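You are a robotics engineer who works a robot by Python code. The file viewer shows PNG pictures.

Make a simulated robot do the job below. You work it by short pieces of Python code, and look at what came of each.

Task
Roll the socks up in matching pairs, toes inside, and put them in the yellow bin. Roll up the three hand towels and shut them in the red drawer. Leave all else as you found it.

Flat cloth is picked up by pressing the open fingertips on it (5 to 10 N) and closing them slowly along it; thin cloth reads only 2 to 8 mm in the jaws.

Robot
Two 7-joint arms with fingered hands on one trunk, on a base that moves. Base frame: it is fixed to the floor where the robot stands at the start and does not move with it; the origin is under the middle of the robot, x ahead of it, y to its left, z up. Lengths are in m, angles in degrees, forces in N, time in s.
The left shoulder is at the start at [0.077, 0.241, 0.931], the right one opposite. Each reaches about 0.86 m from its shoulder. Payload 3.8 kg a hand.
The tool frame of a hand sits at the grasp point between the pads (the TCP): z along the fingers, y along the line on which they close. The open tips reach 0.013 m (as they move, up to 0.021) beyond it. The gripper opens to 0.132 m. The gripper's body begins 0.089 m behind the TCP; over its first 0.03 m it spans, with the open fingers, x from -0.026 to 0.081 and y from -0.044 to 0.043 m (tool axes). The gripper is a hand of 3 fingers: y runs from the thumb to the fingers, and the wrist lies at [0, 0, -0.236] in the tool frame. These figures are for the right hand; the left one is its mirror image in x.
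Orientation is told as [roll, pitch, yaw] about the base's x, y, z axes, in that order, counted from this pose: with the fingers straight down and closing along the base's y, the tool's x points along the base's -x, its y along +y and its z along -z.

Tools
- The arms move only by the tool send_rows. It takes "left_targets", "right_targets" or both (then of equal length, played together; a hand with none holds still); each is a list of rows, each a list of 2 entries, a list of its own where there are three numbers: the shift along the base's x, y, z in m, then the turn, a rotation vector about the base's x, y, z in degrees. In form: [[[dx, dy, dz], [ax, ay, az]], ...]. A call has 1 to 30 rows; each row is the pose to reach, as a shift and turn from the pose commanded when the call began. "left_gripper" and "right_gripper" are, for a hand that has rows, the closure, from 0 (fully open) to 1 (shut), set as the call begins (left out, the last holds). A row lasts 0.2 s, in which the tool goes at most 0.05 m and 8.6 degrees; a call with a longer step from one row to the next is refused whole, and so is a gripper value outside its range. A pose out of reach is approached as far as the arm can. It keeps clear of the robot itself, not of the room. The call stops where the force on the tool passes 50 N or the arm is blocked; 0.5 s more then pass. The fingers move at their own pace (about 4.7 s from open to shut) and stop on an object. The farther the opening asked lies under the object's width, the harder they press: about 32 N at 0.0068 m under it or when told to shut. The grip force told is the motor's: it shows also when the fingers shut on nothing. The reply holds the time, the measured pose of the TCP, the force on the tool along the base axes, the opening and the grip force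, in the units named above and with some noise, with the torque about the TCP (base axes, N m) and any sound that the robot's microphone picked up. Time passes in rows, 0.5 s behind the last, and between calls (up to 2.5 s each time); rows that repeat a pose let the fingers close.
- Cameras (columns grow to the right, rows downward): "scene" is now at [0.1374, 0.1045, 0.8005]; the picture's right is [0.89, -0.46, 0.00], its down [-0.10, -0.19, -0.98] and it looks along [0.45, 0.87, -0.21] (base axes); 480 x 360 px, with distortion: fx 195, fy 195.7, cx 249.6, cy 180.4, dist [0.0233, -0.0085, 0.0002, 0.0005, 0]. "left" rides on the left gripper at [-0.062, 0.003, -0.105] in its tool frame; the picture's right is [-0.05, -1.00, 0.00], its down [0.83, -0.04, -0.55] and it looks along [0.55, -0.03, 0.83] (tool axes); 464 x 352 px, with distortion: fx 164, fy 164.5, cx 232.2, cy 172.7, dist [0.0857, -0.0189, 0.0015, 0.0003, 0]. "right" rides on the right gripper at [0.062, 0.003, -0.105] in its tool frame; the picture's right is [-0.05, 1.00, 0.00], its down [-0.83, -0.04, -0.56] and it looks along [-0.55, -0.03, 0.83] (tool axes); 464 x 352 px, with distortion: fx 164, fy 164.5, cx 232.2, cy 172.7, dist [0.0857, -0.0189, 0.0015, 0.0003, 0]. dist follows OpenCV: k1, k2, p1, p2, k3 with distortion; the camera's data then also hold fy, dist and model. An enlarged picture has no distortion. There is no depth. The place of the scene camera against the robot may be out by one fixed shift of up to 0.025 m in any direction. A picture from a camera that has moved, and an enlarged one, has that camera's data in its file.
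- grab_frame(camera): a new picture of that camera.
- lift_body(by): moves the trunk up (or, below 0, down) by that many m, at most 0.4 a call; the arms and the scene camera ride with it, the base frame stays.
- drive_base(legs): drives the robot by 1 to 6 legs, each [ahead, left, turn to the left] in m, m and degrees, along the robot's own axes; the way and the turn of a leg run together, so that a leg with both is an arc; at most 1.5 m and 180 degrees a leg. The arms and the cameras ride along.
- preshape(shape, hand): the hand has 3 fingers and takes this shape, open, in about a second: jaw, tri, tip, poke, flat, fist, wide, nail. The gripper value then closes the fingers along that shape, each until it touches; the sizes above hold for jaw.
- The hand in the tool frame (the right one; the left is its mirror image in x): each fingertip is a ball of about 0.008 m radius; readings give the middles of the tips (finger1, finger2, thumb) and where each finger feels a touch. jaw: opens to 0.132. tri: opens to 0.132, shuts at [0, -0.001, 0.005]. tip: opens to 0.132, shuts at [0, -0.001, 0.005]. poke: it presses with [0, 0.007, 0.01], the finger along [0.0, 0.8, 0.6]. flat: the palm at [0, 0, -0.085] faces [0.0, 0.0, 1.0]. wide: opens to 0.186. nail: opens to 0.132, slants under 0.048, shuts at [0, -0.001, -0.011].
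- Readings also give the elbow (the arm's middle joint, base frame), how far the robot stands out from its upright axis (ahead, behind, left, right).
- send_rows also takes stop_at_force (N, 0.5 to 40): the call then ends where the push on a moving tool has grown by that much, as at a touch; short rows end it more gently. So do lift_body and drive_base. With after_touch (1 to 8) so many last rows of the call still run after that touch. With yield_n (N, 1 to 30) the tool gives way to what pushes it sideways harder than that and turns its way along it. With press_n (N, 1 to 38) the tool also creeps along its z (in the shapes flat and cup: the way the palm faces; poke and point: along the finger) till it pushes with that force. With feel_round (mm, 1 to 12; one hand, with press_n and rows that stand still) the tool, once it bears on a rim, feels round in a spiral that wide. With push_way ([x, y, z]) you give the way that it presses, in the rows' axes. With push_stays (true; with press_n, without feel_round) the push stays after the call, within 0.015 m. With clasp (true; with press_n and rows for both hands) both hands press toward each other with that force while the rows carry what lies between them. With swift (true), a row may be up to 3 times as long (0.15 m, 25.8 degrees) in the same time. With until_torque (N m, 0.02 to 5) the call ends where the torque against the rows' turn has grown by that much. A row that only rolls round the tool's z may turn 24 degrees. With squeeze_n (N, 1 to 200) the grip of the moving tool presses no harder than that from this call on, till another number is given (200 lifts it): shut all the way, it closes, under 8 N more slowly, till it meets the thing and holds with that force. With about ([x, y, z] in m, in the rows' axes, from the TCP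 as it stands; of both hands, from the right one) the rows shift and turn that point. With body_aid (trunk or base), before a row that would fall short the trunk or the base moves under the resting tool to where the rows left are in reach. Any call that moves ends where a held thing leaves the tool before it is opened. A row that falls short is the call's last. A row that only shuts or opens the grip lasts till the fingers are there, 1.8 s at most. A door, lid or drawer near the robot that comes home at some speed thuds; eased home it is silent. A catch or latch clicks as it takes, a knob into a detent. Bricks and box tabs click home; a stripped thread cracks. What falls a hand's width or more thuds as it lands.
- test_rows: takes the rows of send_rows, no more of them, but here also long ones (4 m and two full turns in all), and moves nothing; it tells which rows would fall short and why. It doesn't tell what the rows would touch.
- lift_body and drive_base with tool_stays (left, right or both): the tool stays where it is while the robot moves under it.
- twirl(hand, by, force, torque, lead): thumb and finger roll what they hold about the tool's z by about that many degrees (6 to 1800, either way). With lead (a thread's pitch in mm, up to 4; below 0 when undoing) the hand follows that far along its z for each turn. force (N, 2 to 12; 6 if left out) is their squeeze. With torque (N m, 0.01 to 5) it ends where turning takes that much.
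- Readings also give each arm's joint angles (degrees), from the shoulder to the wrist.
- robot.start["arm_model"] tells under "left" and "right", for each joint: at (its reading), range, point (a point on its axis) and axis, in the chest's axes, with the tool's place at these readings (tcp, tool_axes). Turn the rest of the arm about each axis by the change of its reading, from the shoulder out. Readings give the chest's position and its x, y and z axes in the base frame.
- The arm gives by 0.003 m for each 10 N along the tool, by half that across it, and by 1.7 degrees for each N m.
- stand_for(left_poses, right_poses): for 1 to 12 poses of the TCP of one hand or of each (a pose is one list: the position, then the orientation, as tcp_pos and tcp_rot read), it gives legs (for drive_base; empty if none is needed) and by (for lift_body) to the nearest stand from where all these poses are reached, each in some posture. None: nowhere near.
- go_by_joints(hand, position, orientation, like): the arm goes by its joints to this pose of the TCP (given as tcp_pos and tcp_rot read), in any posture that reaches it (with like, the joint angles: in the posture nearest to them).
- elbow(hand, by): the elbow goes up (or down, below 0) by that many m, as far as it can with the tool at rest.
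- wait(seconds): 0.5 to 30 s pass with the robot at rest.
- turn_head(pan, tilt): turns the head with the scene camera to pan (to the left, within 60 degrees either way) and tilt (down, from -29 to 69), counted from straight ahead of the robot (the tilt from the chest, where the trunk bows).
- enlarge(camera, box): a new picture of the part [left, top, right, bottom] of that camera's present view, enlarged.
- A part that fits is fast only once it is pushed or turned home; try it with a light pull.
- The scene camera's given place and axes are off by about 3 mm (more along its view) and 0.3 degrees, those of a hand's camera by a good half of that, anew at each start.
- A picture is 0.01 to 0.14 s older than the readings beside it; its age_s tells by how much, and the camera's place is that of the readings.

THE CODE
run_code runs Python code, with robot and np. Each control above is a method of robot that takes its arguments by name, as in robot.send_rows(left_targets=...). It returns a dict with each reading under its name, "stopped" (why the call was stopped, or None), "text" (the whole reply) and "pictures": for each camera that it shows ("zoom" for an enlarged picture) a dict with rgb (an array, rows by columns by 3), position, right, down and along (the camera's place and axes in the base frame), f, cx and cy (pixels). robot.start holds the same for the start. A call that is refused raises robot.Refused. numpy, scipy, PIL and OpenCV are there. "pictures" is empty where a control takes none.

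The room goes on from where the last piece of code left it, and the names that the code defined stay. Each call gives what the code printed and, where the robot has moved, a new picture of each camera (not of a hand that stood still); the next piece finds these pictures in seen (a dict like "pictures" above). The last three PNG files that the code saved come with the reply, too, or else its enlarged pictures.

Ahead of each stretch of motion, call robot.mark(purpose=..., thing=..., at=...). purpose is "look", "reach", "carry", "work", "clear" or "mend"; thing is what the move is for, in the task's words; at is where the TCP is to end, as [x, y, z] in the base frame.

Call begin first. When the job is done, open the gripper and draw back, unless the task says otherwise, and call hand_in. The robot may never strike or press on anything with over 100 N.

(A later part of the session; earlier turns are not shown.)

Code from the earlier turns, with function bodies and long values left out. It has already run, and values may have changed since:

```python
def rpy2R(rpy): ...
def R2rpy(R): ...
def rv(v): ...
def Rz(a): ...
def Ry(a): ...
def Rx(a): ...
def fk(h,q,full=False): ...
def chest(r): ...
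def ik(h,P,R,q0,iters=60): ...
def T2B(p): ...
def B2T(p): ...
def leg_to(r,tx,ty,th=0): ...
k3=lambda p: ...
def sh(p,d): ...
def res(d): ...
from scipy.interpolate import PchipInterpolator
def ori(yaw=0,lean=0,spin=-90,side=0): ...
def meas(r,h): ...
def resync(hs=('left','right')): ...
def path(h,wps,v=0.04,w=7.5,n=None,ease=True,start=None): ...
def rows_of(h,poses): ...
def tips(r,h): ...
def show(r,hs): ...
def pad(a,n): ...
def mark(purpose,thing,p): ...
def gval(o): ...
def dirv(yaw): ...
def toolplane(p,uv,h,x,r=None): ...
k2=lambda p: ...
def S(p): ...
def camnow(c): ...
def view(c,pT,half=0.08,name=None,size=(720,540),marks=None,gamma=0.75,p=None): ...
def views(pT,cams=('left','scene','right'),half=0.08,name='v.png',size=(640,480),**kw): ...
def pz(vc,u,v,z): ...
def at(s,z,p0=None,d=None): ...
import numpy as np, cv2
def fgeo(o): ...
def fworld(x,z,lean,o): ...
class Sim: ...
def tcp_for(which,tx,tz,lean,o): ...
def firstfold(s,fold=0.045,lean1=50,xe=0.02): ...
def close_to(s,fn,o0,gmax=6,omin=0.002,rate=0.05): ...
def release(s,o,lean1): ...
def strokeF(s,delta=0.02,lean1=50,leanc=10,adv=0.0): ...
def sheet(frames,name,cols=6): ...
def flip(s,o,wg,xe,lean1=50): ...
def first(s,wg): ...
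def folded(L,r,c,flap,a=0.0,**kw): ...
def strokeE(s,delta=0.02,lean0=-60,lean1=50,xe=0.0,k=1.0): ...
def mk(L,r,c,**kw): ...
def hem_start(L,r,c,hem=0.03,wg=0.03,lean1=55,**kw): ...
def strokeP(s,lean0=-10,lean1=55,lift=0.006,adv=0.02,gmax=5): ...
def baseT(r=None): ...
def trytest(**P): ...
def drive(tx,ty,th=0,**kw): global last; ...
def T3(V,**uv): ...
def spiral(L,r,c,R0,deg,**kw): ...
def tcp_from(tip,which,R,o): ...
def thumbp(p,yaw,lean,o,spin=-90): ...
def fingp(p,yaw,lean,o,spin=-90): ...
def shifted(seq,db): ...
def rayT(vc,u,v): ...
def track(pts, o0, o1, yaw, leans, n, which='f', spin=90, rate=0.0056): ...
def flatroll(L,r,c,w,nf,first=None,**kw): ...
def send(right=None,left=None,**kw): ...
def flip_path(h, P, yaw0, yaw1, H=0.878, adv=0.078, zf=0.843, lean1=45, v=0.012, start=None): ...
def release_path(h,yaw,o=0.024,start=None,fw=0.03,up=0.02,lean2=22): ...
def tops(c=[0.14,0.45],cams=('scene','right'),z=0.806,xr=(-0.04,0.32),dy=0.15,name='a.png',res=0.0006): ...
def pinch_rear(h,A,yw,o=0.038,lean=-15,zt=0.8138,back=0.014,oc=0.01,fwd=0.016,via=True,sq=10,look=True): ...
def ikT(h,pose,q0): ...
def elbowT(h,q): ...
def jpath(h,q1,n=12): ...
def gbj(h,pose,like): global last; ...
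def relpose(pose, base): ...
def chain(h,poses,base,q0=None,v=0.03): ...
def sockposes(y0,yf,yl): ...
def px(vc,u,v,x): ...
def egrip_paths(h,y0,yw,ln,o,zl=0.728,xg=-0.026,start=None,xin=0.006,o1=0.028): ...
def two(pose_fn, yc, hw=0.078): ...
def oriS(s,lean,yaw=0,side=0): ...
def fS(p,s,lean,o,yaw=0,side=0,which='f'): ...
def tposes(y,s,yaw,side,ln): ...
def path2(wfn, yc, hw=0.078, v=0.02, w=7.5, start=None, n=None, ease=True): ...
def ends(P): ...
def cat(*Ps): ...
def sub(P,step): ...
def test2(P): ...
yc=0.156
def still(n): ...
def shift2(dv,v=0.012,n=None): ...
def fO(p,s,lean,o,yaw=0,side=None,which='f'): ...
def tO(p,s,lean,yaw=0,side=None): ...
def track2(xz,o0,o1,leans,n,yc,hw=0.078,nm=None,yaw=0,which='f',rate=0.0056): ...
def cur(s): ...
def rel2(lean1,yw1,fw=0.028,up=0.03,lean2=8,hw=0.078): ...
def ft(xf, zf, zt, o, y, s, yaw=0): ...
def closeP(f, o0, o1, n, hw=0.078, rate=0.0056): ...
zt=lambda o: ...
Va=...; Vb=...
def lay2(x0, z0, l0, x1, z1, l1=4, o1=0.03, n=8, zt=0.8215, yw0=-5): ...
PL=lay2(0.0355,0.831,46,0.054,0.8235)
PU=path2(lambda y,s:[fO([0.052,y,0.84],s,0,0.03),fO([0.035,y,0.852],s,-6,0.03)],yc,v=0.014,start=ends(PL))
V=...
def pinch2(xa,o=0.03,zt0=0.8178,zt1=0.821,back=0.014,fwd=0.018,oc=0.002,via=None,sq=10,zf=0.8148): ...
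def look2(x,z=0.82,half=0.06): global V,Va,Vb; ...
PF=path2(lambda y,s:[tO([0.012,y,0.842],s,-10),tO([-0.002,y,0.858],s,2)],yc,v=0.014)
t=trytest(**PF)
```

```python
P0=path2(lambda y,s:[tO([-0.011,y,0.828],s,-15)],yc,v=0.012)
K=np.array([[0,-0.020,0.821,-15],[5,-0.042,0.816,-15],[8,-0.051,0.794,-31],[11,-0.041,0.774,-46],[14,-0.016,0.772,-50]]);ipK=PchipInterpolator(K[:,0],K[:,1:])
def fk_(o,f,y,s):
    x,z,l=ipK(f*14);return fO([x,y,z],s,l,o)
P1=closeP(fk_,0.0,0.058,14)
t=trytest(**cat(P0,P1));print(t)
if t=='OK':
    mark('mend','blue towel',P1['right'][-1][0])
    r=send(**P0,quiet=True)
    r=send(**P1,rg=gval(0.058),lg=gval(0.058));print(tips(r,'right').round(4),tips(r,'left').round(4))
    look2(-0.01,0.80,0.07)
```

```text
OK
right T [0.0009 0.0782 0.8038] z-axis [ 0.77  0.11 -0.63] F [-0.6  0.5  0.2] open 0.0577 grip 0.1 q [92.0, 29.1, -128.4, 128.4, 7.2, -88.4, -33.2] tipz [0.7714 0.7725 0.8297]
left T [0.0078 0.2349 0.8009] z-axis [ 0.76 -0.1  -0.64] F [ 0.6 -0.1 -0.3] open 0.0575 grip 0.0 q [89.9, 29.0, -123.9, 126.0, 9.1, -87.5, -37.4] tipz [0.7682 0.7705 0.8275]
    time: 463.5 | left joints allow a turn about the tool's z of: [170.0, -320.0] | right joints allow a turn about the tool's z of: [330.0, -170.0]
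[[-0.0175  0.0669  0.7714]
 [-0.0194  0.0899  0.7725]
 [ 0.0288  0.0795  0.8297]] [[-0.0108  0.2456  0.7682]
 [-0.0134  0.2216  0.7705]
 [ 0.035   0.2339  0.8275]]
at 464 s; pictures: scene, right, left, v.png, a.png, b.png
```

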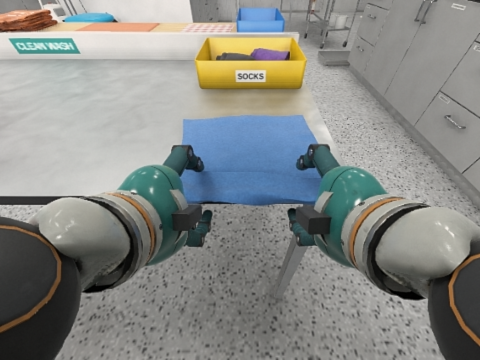

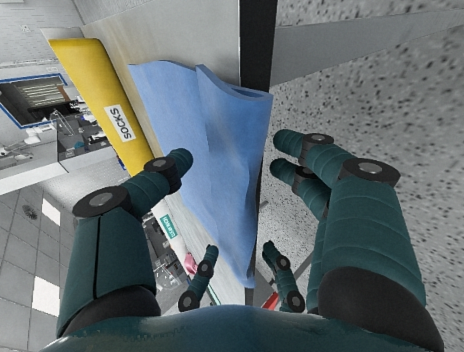

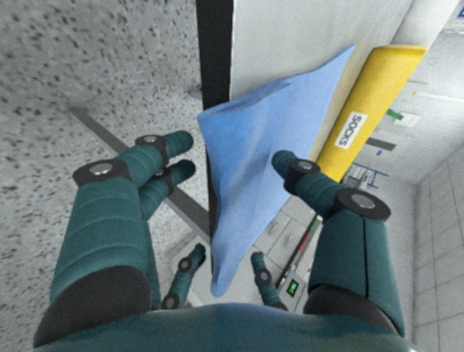

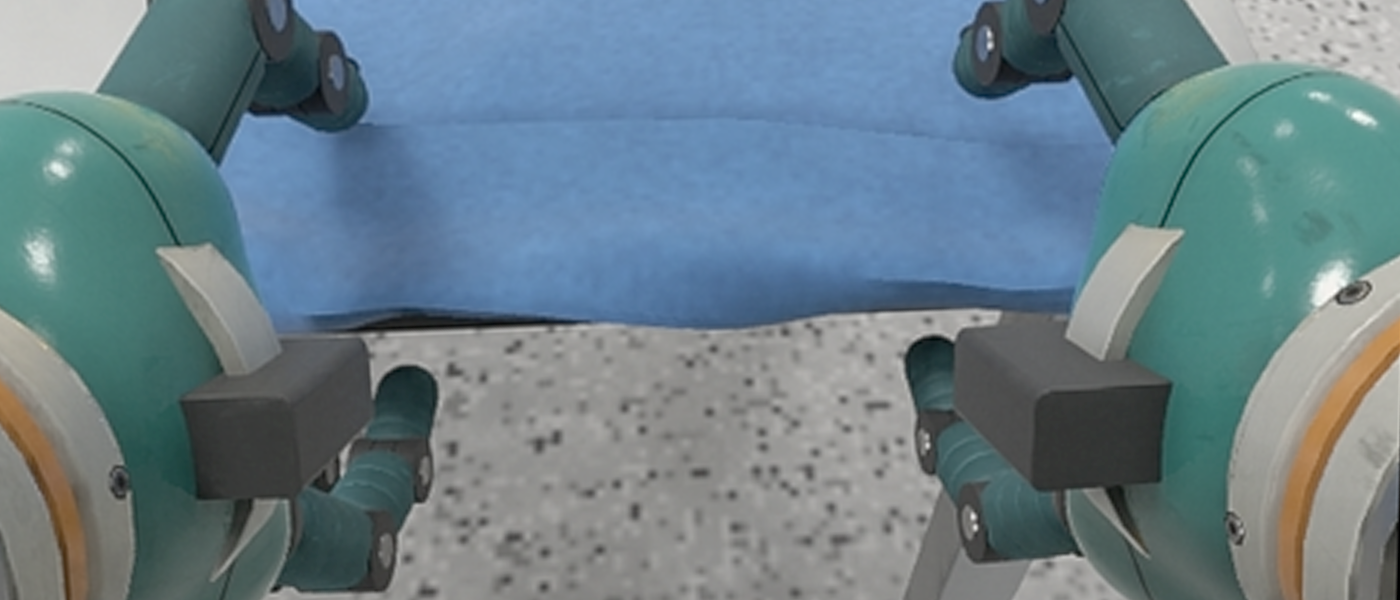

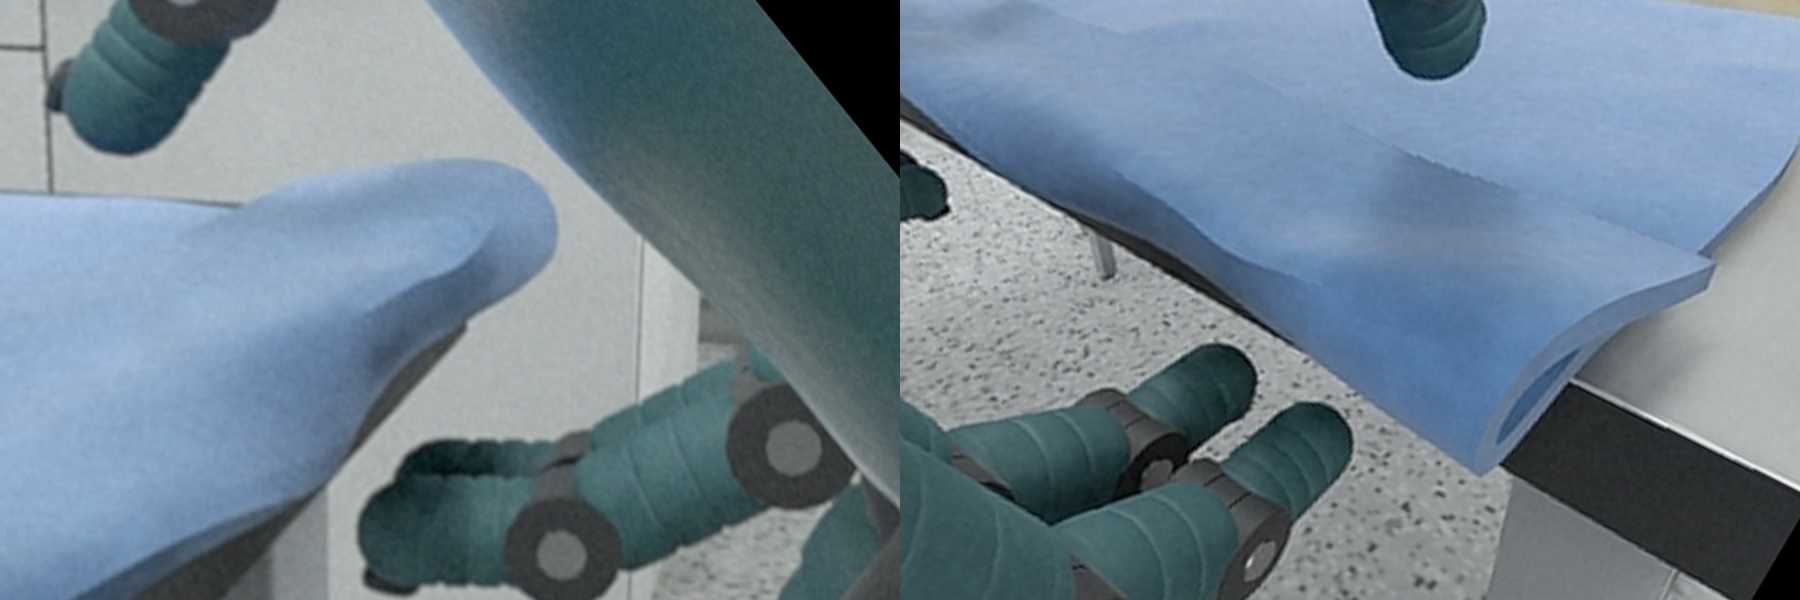

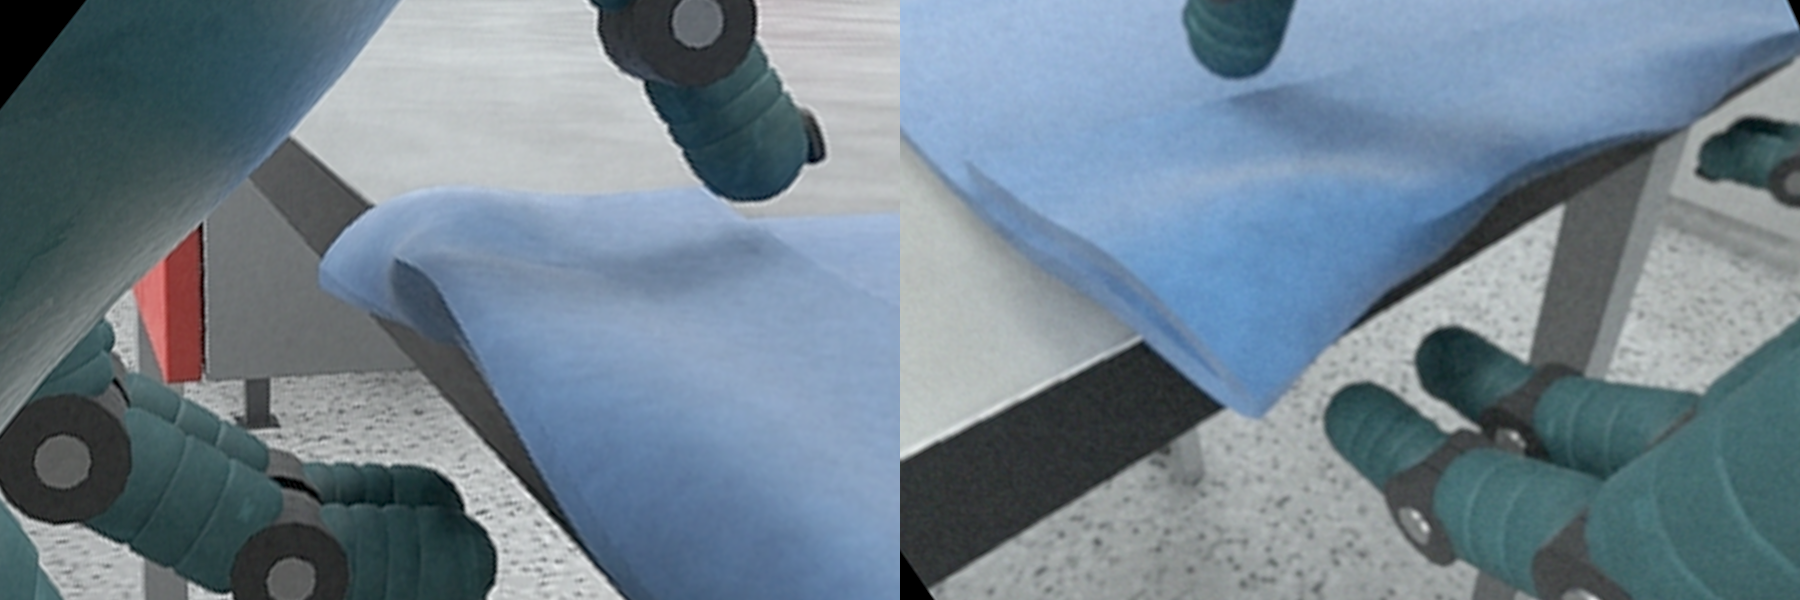

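```python
K=np.array([[0,0.031,0.829],[2,0.028,0.8155],[5,0.0135,0.8155],[6.7,0.009,0.824],[10.4,-0.006,0.817],[13,-0.0065,0.817]]);ipK=PchipInterpolator(K[:,0],K[:,1:])
def fk_(o,f,y,s):
    x,z=ipK(f*13);return fO([x,y,z],s,-50,o,which='t')
P1=closeP(fk_,0.058,0.0,13)
t=trytest(**P1);print(t)
if t=='OK':
    r=send(**P1,rg=1.0,lg=1.0,squeeze_n=10);print(tips(r,'right').round(4),tips(r,'left').round(4))
    look2(-0.01,0.81,0.07)
```

```text
OK
right T [-0.0177  0.0777  0.8131] z-axis [ 0.77  0.11 -0.63] F [-0.3  0.7  1.5] open 0.0 grip 9.5 q [91.5, 28.6, -127.9, 132.1, 7.3, -92.7, -33.0] tipz [0.8026 0.8047 0.8183]
left T [-0.0113  0.2343  0.8109] z-axis [ 0.76 -0.1  -0.64] F [ 1.2 -0.2  1.4] open 0.0 grip 9.8 q [89.5, 28.4, -123.3, 129.6, 9.4, -91.9, -37.1] tipz [0.8034 0.8034 0.8173]
    time: 466.6 | left joints allow a turn about the tool's z of: [170.0, -320.0] | right joints allow a turn about the tool's z of: [330.0, -170.0]
[[-0.0171  0.067   0.8026]
 [-0.0183  0.0906  0.8047]
 [-0.0069  0.078   0.8183]] [[-8.400e-03  2.456e-01  8.034e-01]
 [-1.120e-02  2.219e-01  8.034e-01]
 [ 7.000e-04  2.336e-01  8.173e-01]]
at 467 s; pictures: scene, right, left, v.png, a.png, b.png
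```

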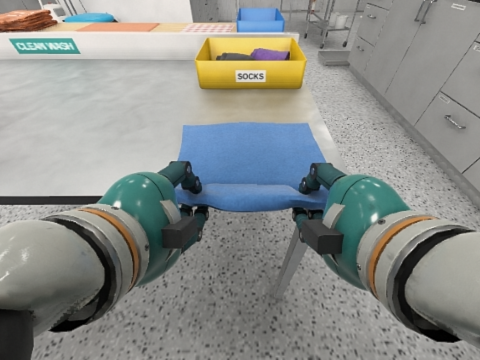

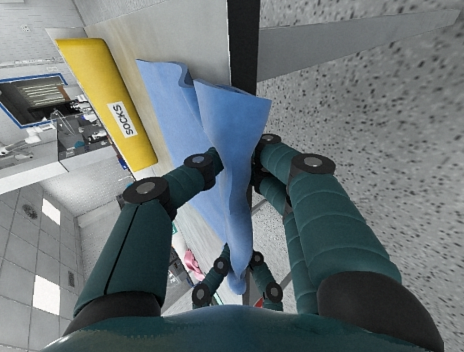

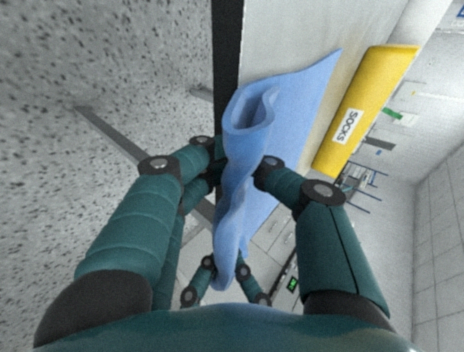

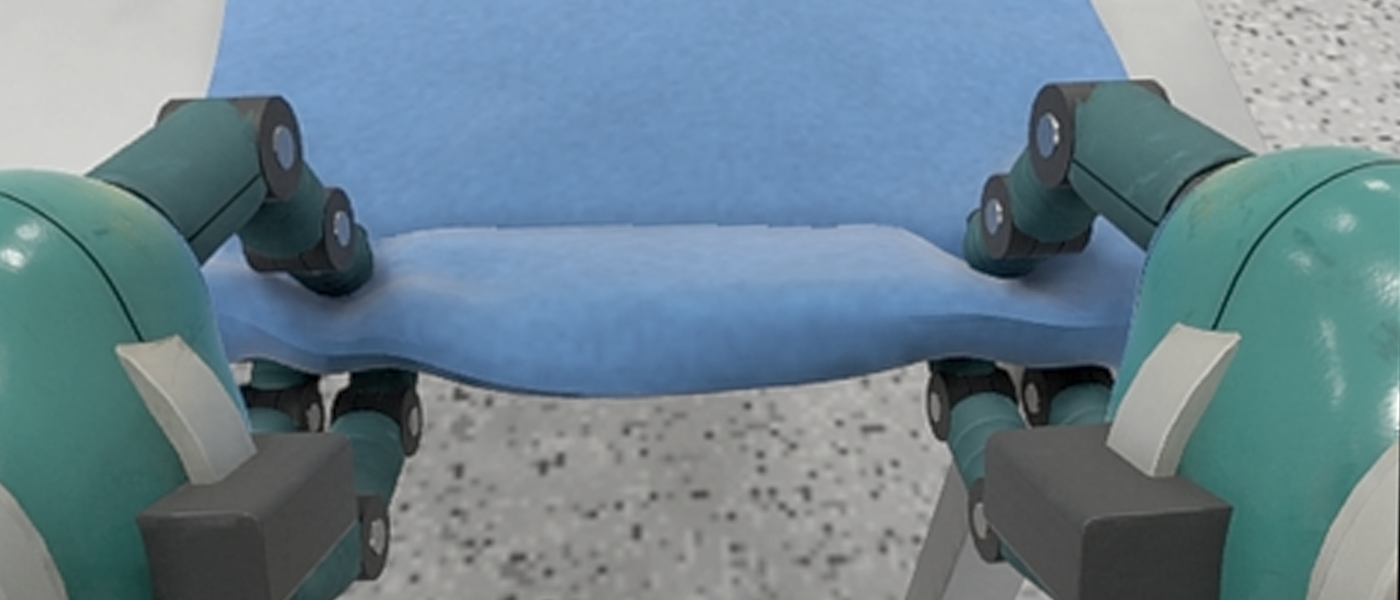

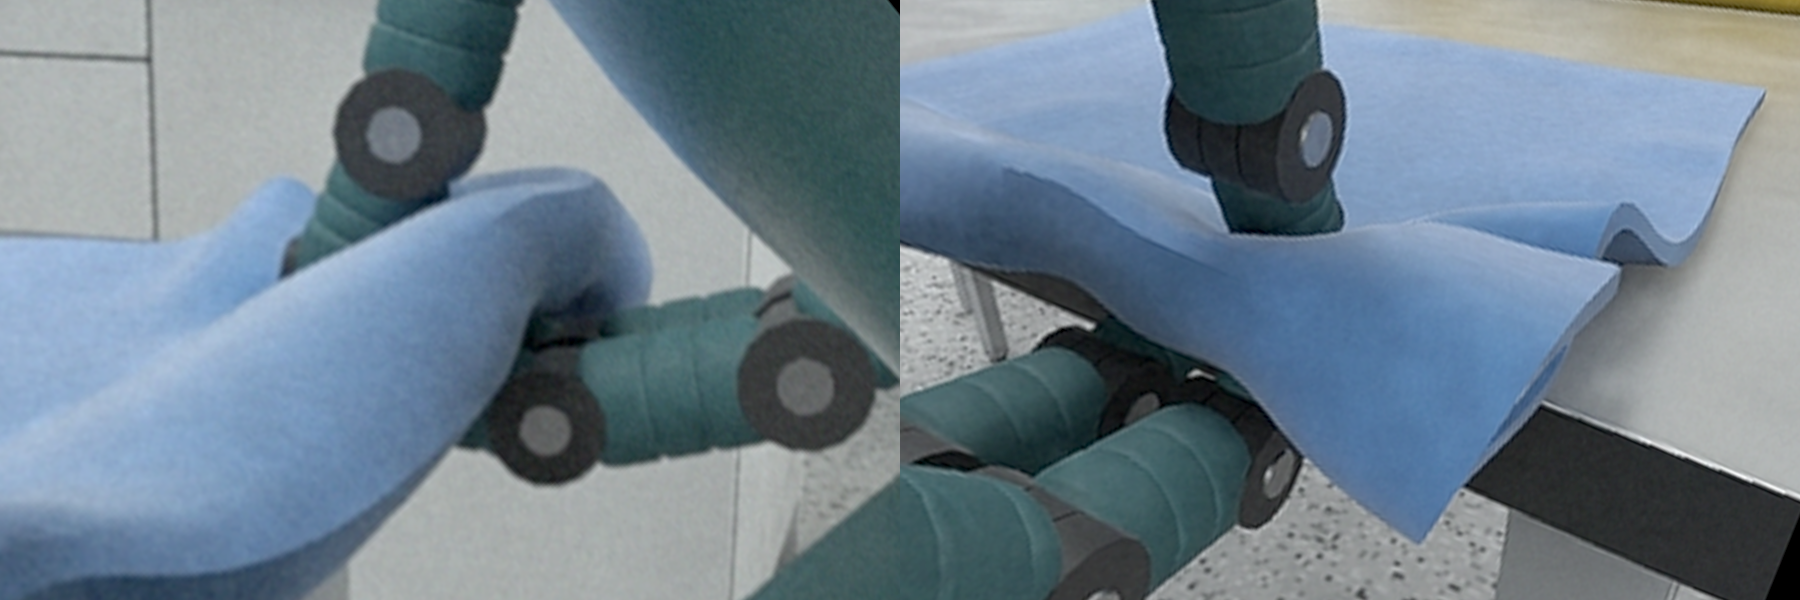

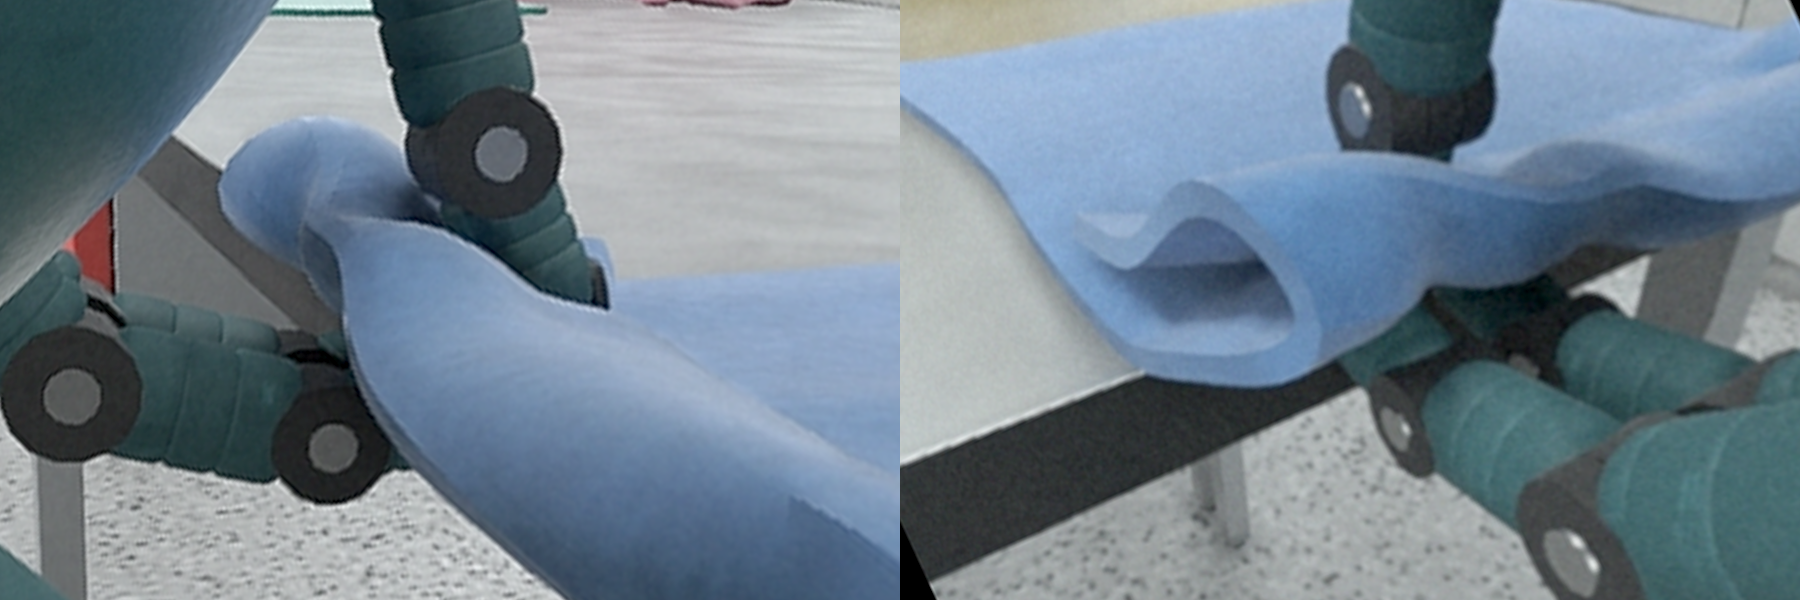

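```python
PF=path2(lambda y,s:[tO([-0.014,y,0.824],s,-36),tO([0.0,y,0.833],s,-10),tO([0.018,y,0.836],s,18,-2),tO([0.033,y,0.833],s,38,-4),tO([0.040,y,0.831],s,46,-5)],yc,v=0.013,w=8)
t=trytest(**PF);print(t,len(PF['right']))
if t=='OK':
    mark('work','blue towel',PF['right'][-1][0])
    r=send(**PF)
    look2(0.04,0.825,0.07)
```

```text
OK 14
right T [0.0357 0.079  0.8319] z-axis [-0.7   0.17 -0.69] F [-0.9  1.7  0.5] open 0.0 grip 9.9 q [87.3, 22.2, -104.8, 40.2, 141.6, -96.9, -146.4] tipz [0.8317 0.8336 0.8235]
left T [0.0435 0.2338 0.829 ] z-axis [-0.71 -0.17 -0.68] F [ 0.2 -0.1 -0.4] open 0.0 grip 9.8 q [85.3, 15.7, -101.4, 28.2, 138.7, -102.4, -148.3] tipz [0.8281 0.8299 0.8191]
    time: 470.3 | left joints allow a turn about the tool's z of: [20.0, -320.0] | right joints allow a turn about the tool's z of: [320.0, -30.0]
at 470 s; pictures: scene, right, left, v.png, a.png, b.png
```

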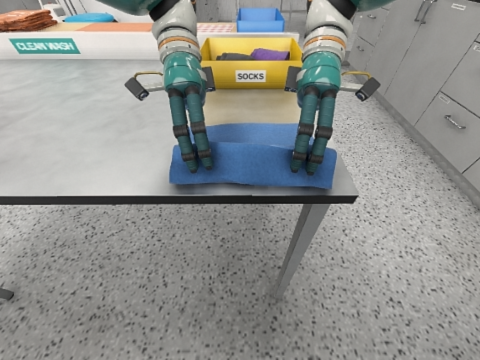

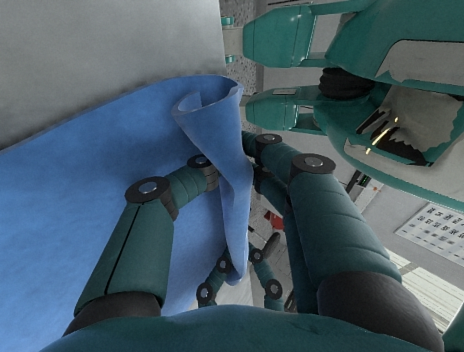

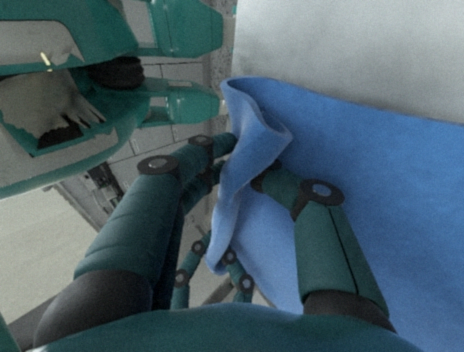

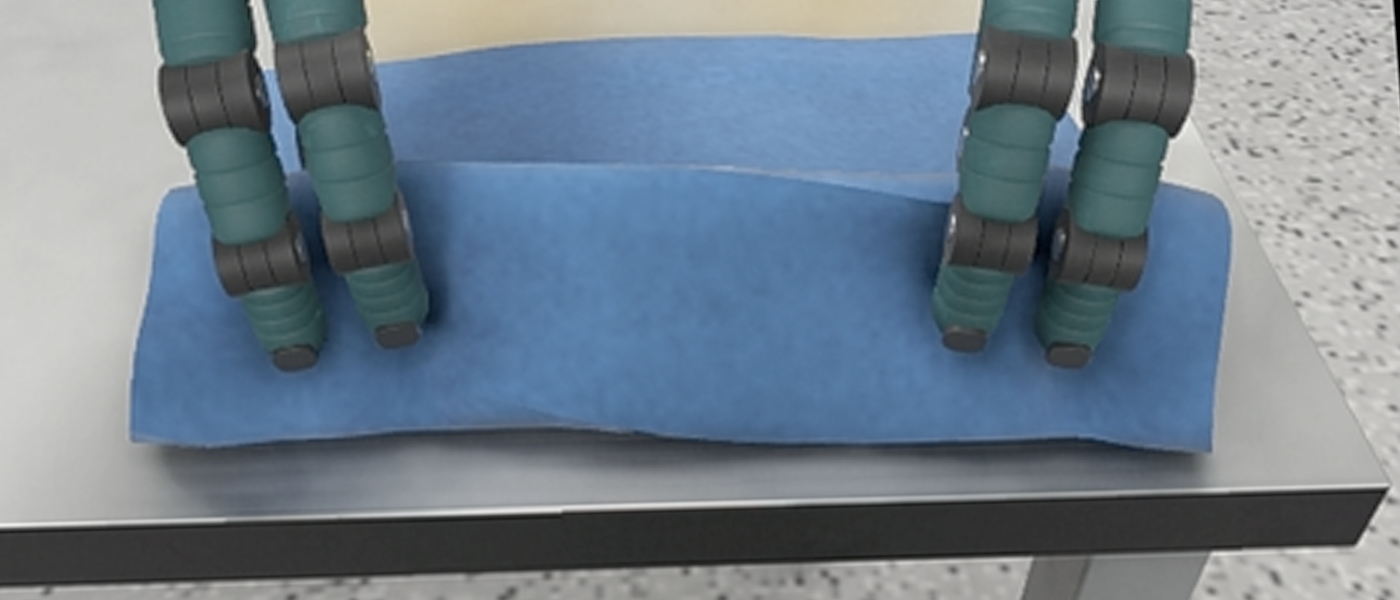

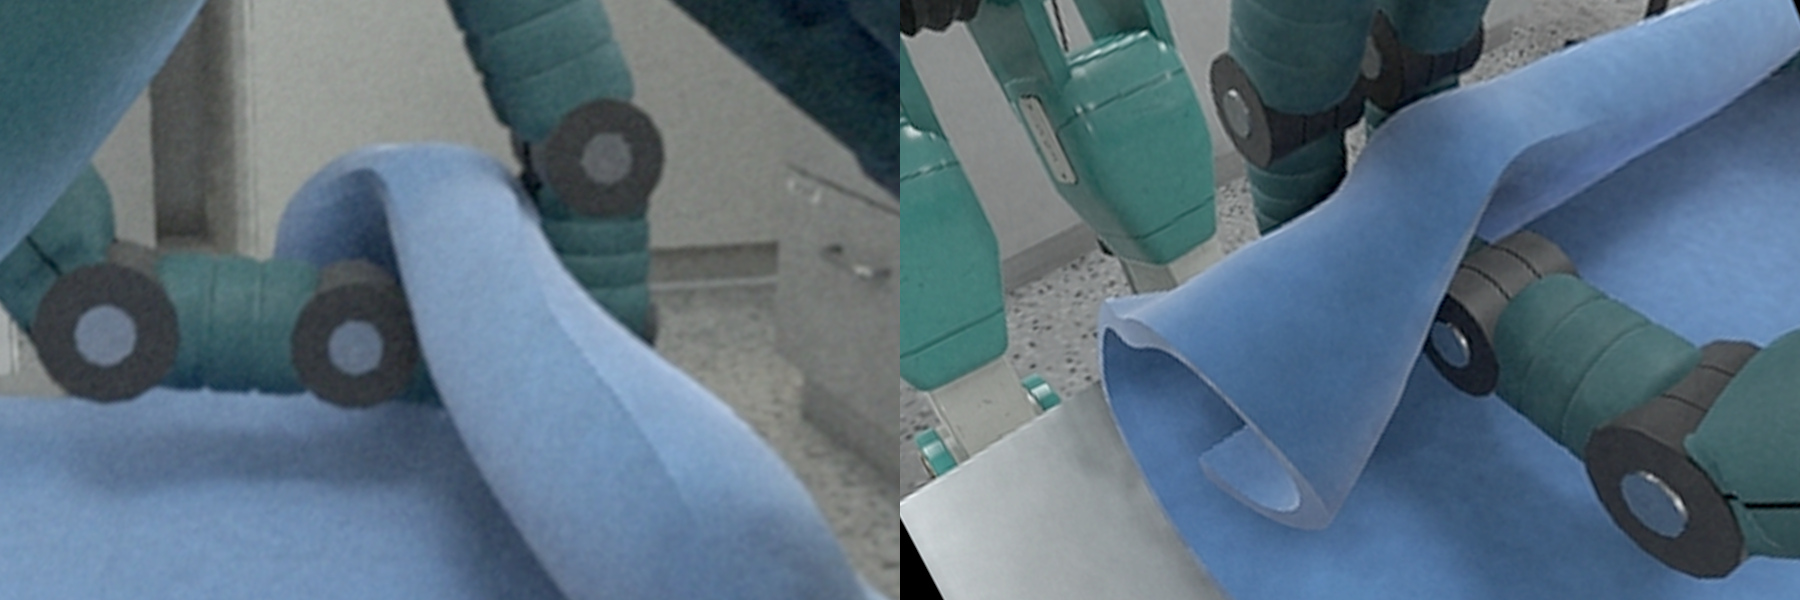

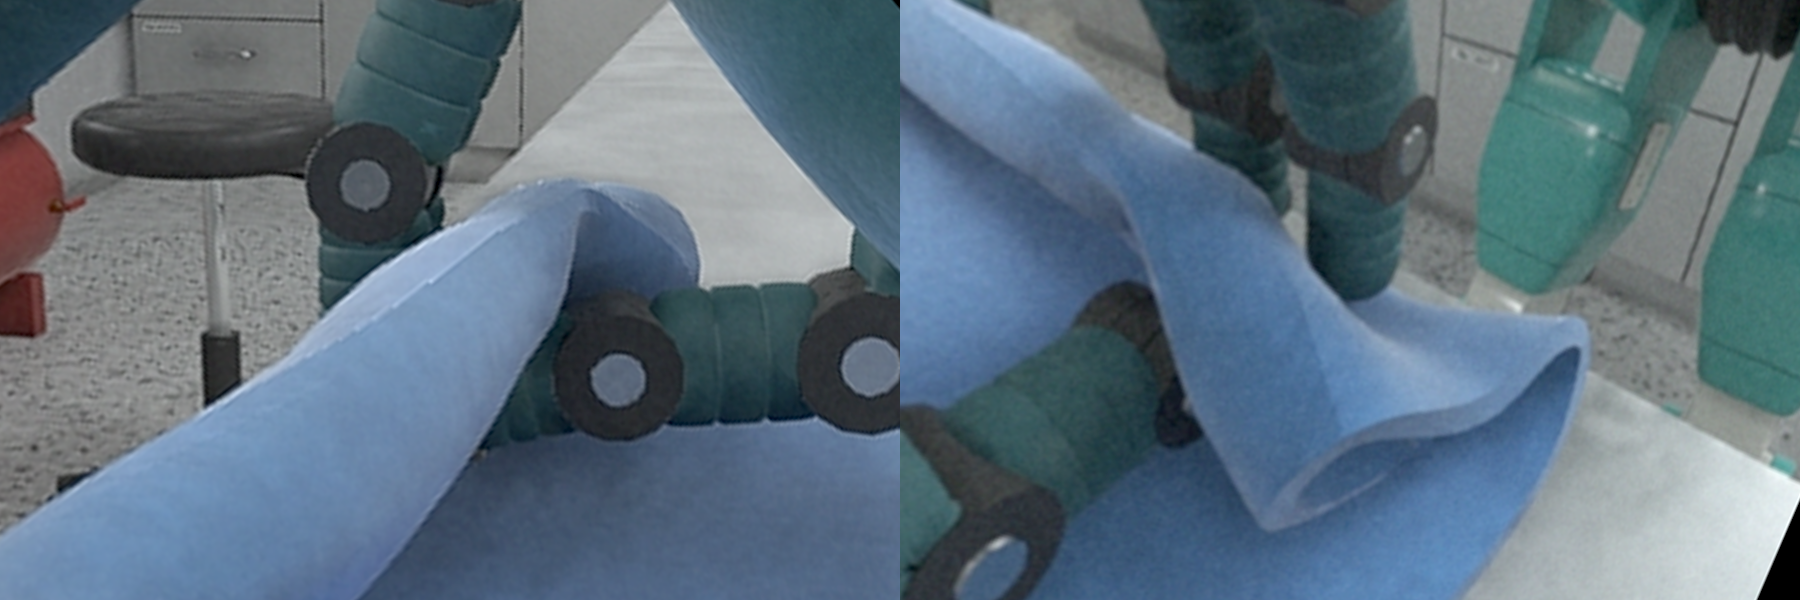

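```python
PL=lay2(0.0325,0.832,46,0.048,0.829,o1=0.034)
PU=path2(lambda y,s:[fO([0.046,y,0.846],s,0,0.034),fO([0.028,y,0.858],s,-6,0.034)],yc,v=0.014,start=ends(PL))
t=trytest(**cat(PL,PU));print(t)
if t=='OK':
    r=send(**cat(PL,PU),rg=gval(0.034),lg=gval(0.034))
    look2(0.04,0.815,0.07)
    tops([0.10,0.156],('right','left'),z=0.812,xr=(-0.03,0.22),dy=0.16,name='v.png',res=0.0004)
```

```text
OK
right T [0.0495 0.0782 0.8661] z-axis [ 0.11  0.11 -0.99] F [-0.9  0.7  0.5] open 0.0338 grip 0.0 q [112.5, 44.0, -119.8, 107.7, 94.5, -40.4, -99.9] tipz [0.857  0.8598 0.8649]
left T [0.0559 0.2345 0.8633] z-axis [ 0.1  -0.11 -0.99] F [ 0.7  0.2 -0.3] open 0.035 grip 0.0 q [112.4, 41.0, -119.4, 104.3, 97.7, -40.6, -101.3] tipz [0.8541 0.8575 0.8617]
    time: 474.1 | left joints allow a turn about the tool's z of: [70.0, -300.0] | right joints allow a turn about the tool's z of: [290.0, -70.0]
at 474 s; pictures: scene, right, left, a.png, b.png, v.png
```

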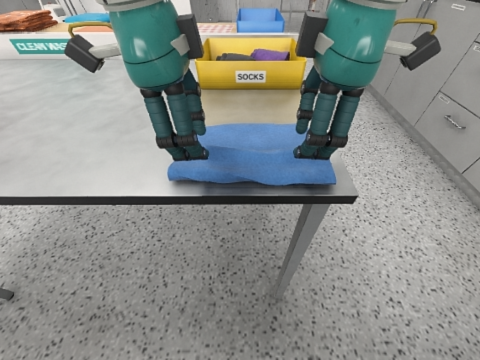

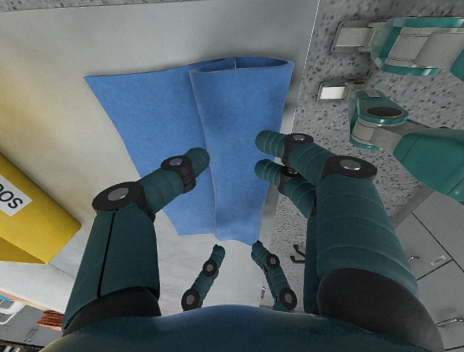

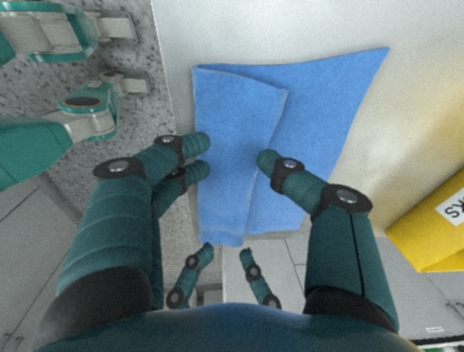

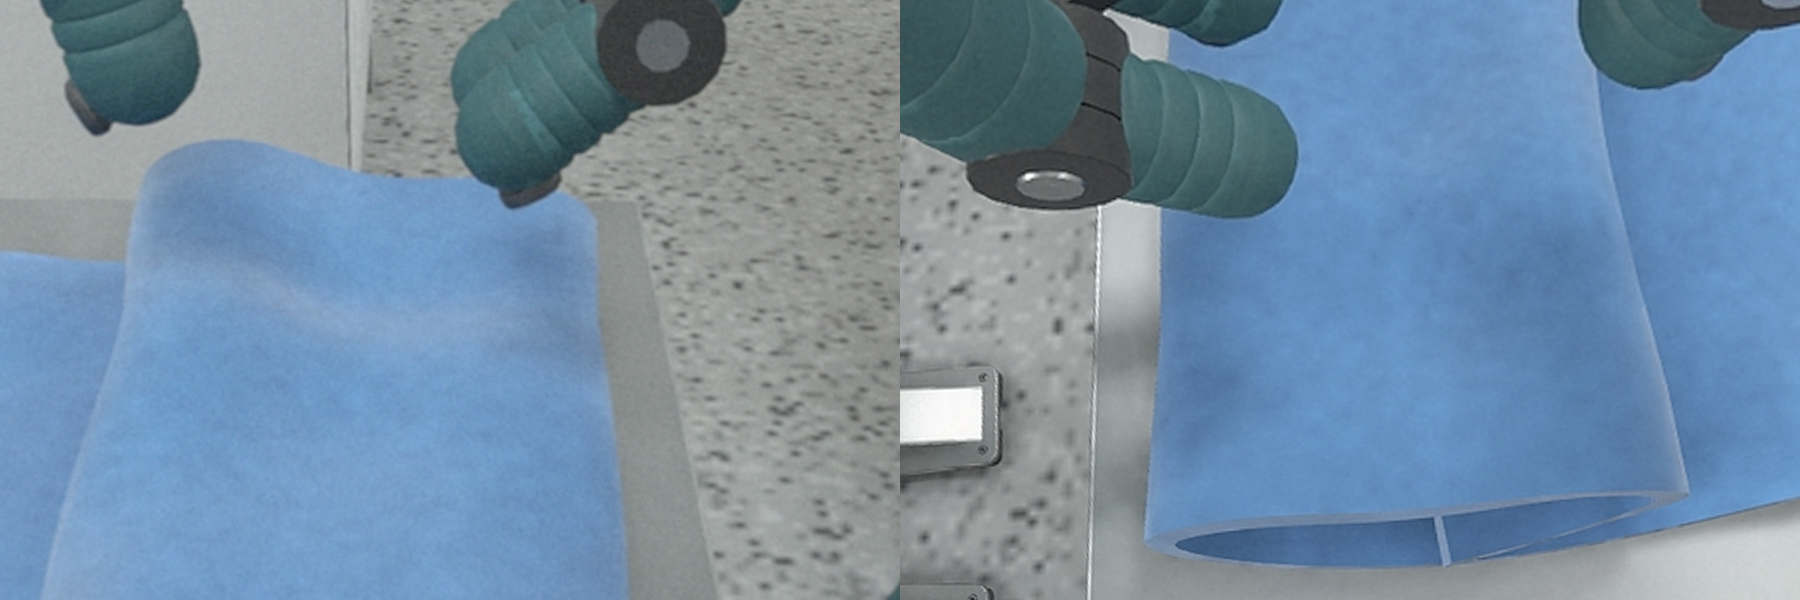

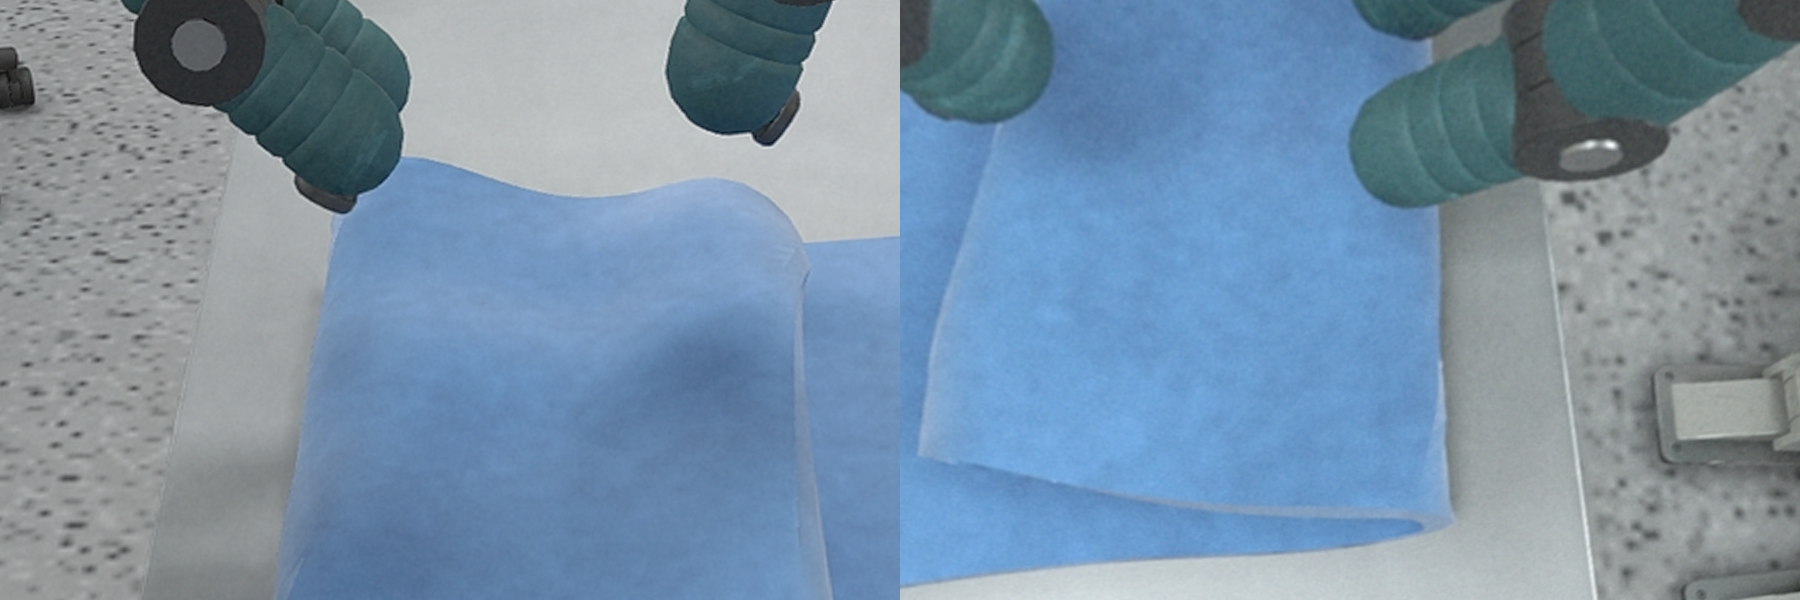

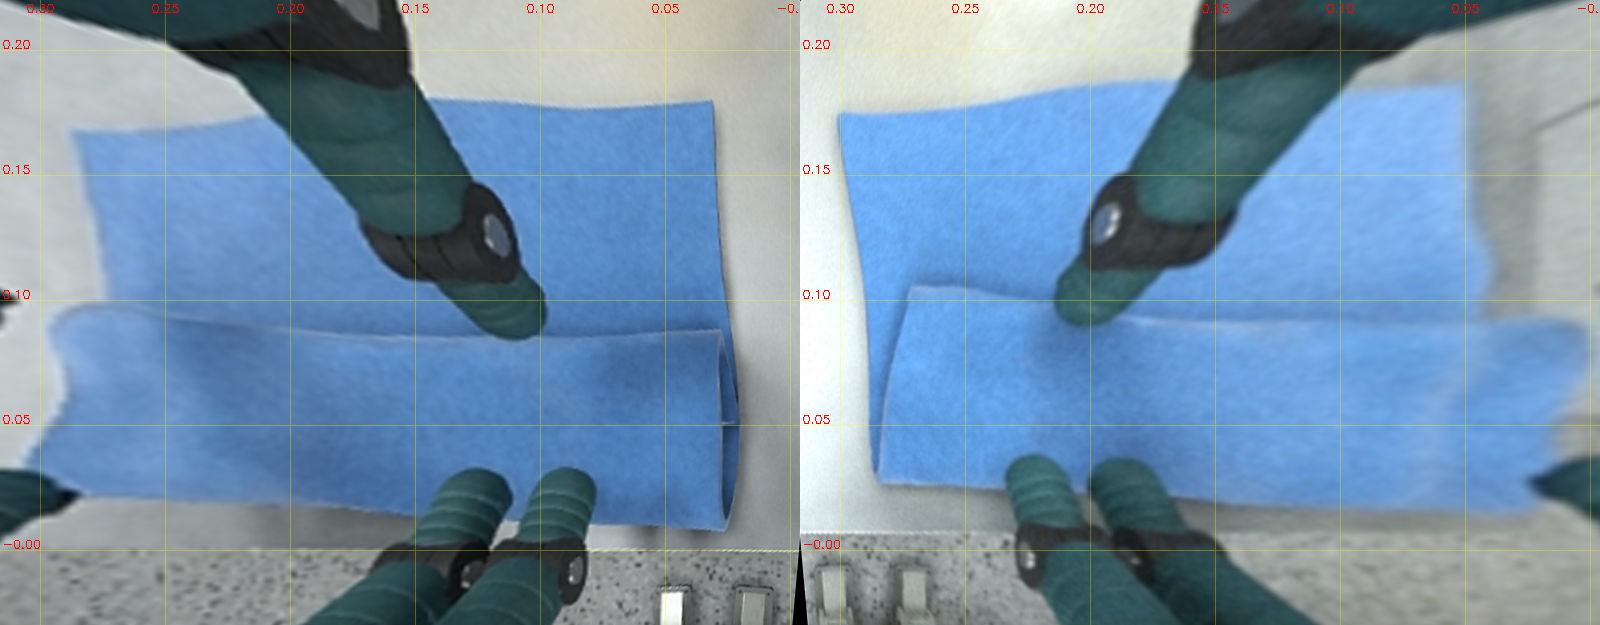

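```python
FR={-1:0.088,1:0.096}
def tf(xt,zt,zf,o,y,s,yaw=0):
    # thumb at (xt,zt), fingers at height zf
    ln=np.degrees(np.arcsin((zf-zt+0.001)/(o+0.0165)))
    return fO([xt,y,zt],s,ln,o,yaw,which='t')
oP=0.034
A=path2(lambda y,s:[tf(FR[s]+0.016,0.845,0.85,oP,y,s),tf(FR[s]+0.015,0.8165,0.8235,oP,y,s)],yc,v=0.014)
B=closeP(lambda oo,f,y,s:tf(FR[s]+0.015-0.02*min(1,f*1.3),0.8165+0.0012*f,0.8235+0.002*f,oo,y,s,-4*f),oP,0.002,9)
t=test2(cat(A,B));print(t)
if t=='OK':
    mark('mend','blue towel',B['right'][-1][0])
    send(**A,quiet=True)
    r=send(**B,rg=1.0,lg=1.0,squeeze_n=10)
    look2(0.07,0.82,0.06)
```

```text
OK
right T [0.0733 0.0787 0.827 ] z-axis [-0.46  0.14 -0.88] F [-0.7  0.8  2.1] open 0.0 grip 10.1 q [92.1, 29.8, -104.2, 56.7, 131.8, -79.0, -141.1] tipz [0.8216 0.8246 0.8156]
left T [0.0878 0.234  0.8241] z-axis [-0.47 -0.14 -0.87] F [0.3 0.1 1.3] open 0.0 grip 9.8 q [91.0, 23.9, -102.9, 46.3, 131.9, -83.3, -143.7] tipz [0.821  0.8228 0.8141]
    time: 478.1 | left joints allow a turn about the tool's z of: [30.0, -320.0] | right joints allow a turn about the tool's z of: [320.0, -30.0]
at 478 s; pictures: scene, right, left, v.png, a.png, b.png
```

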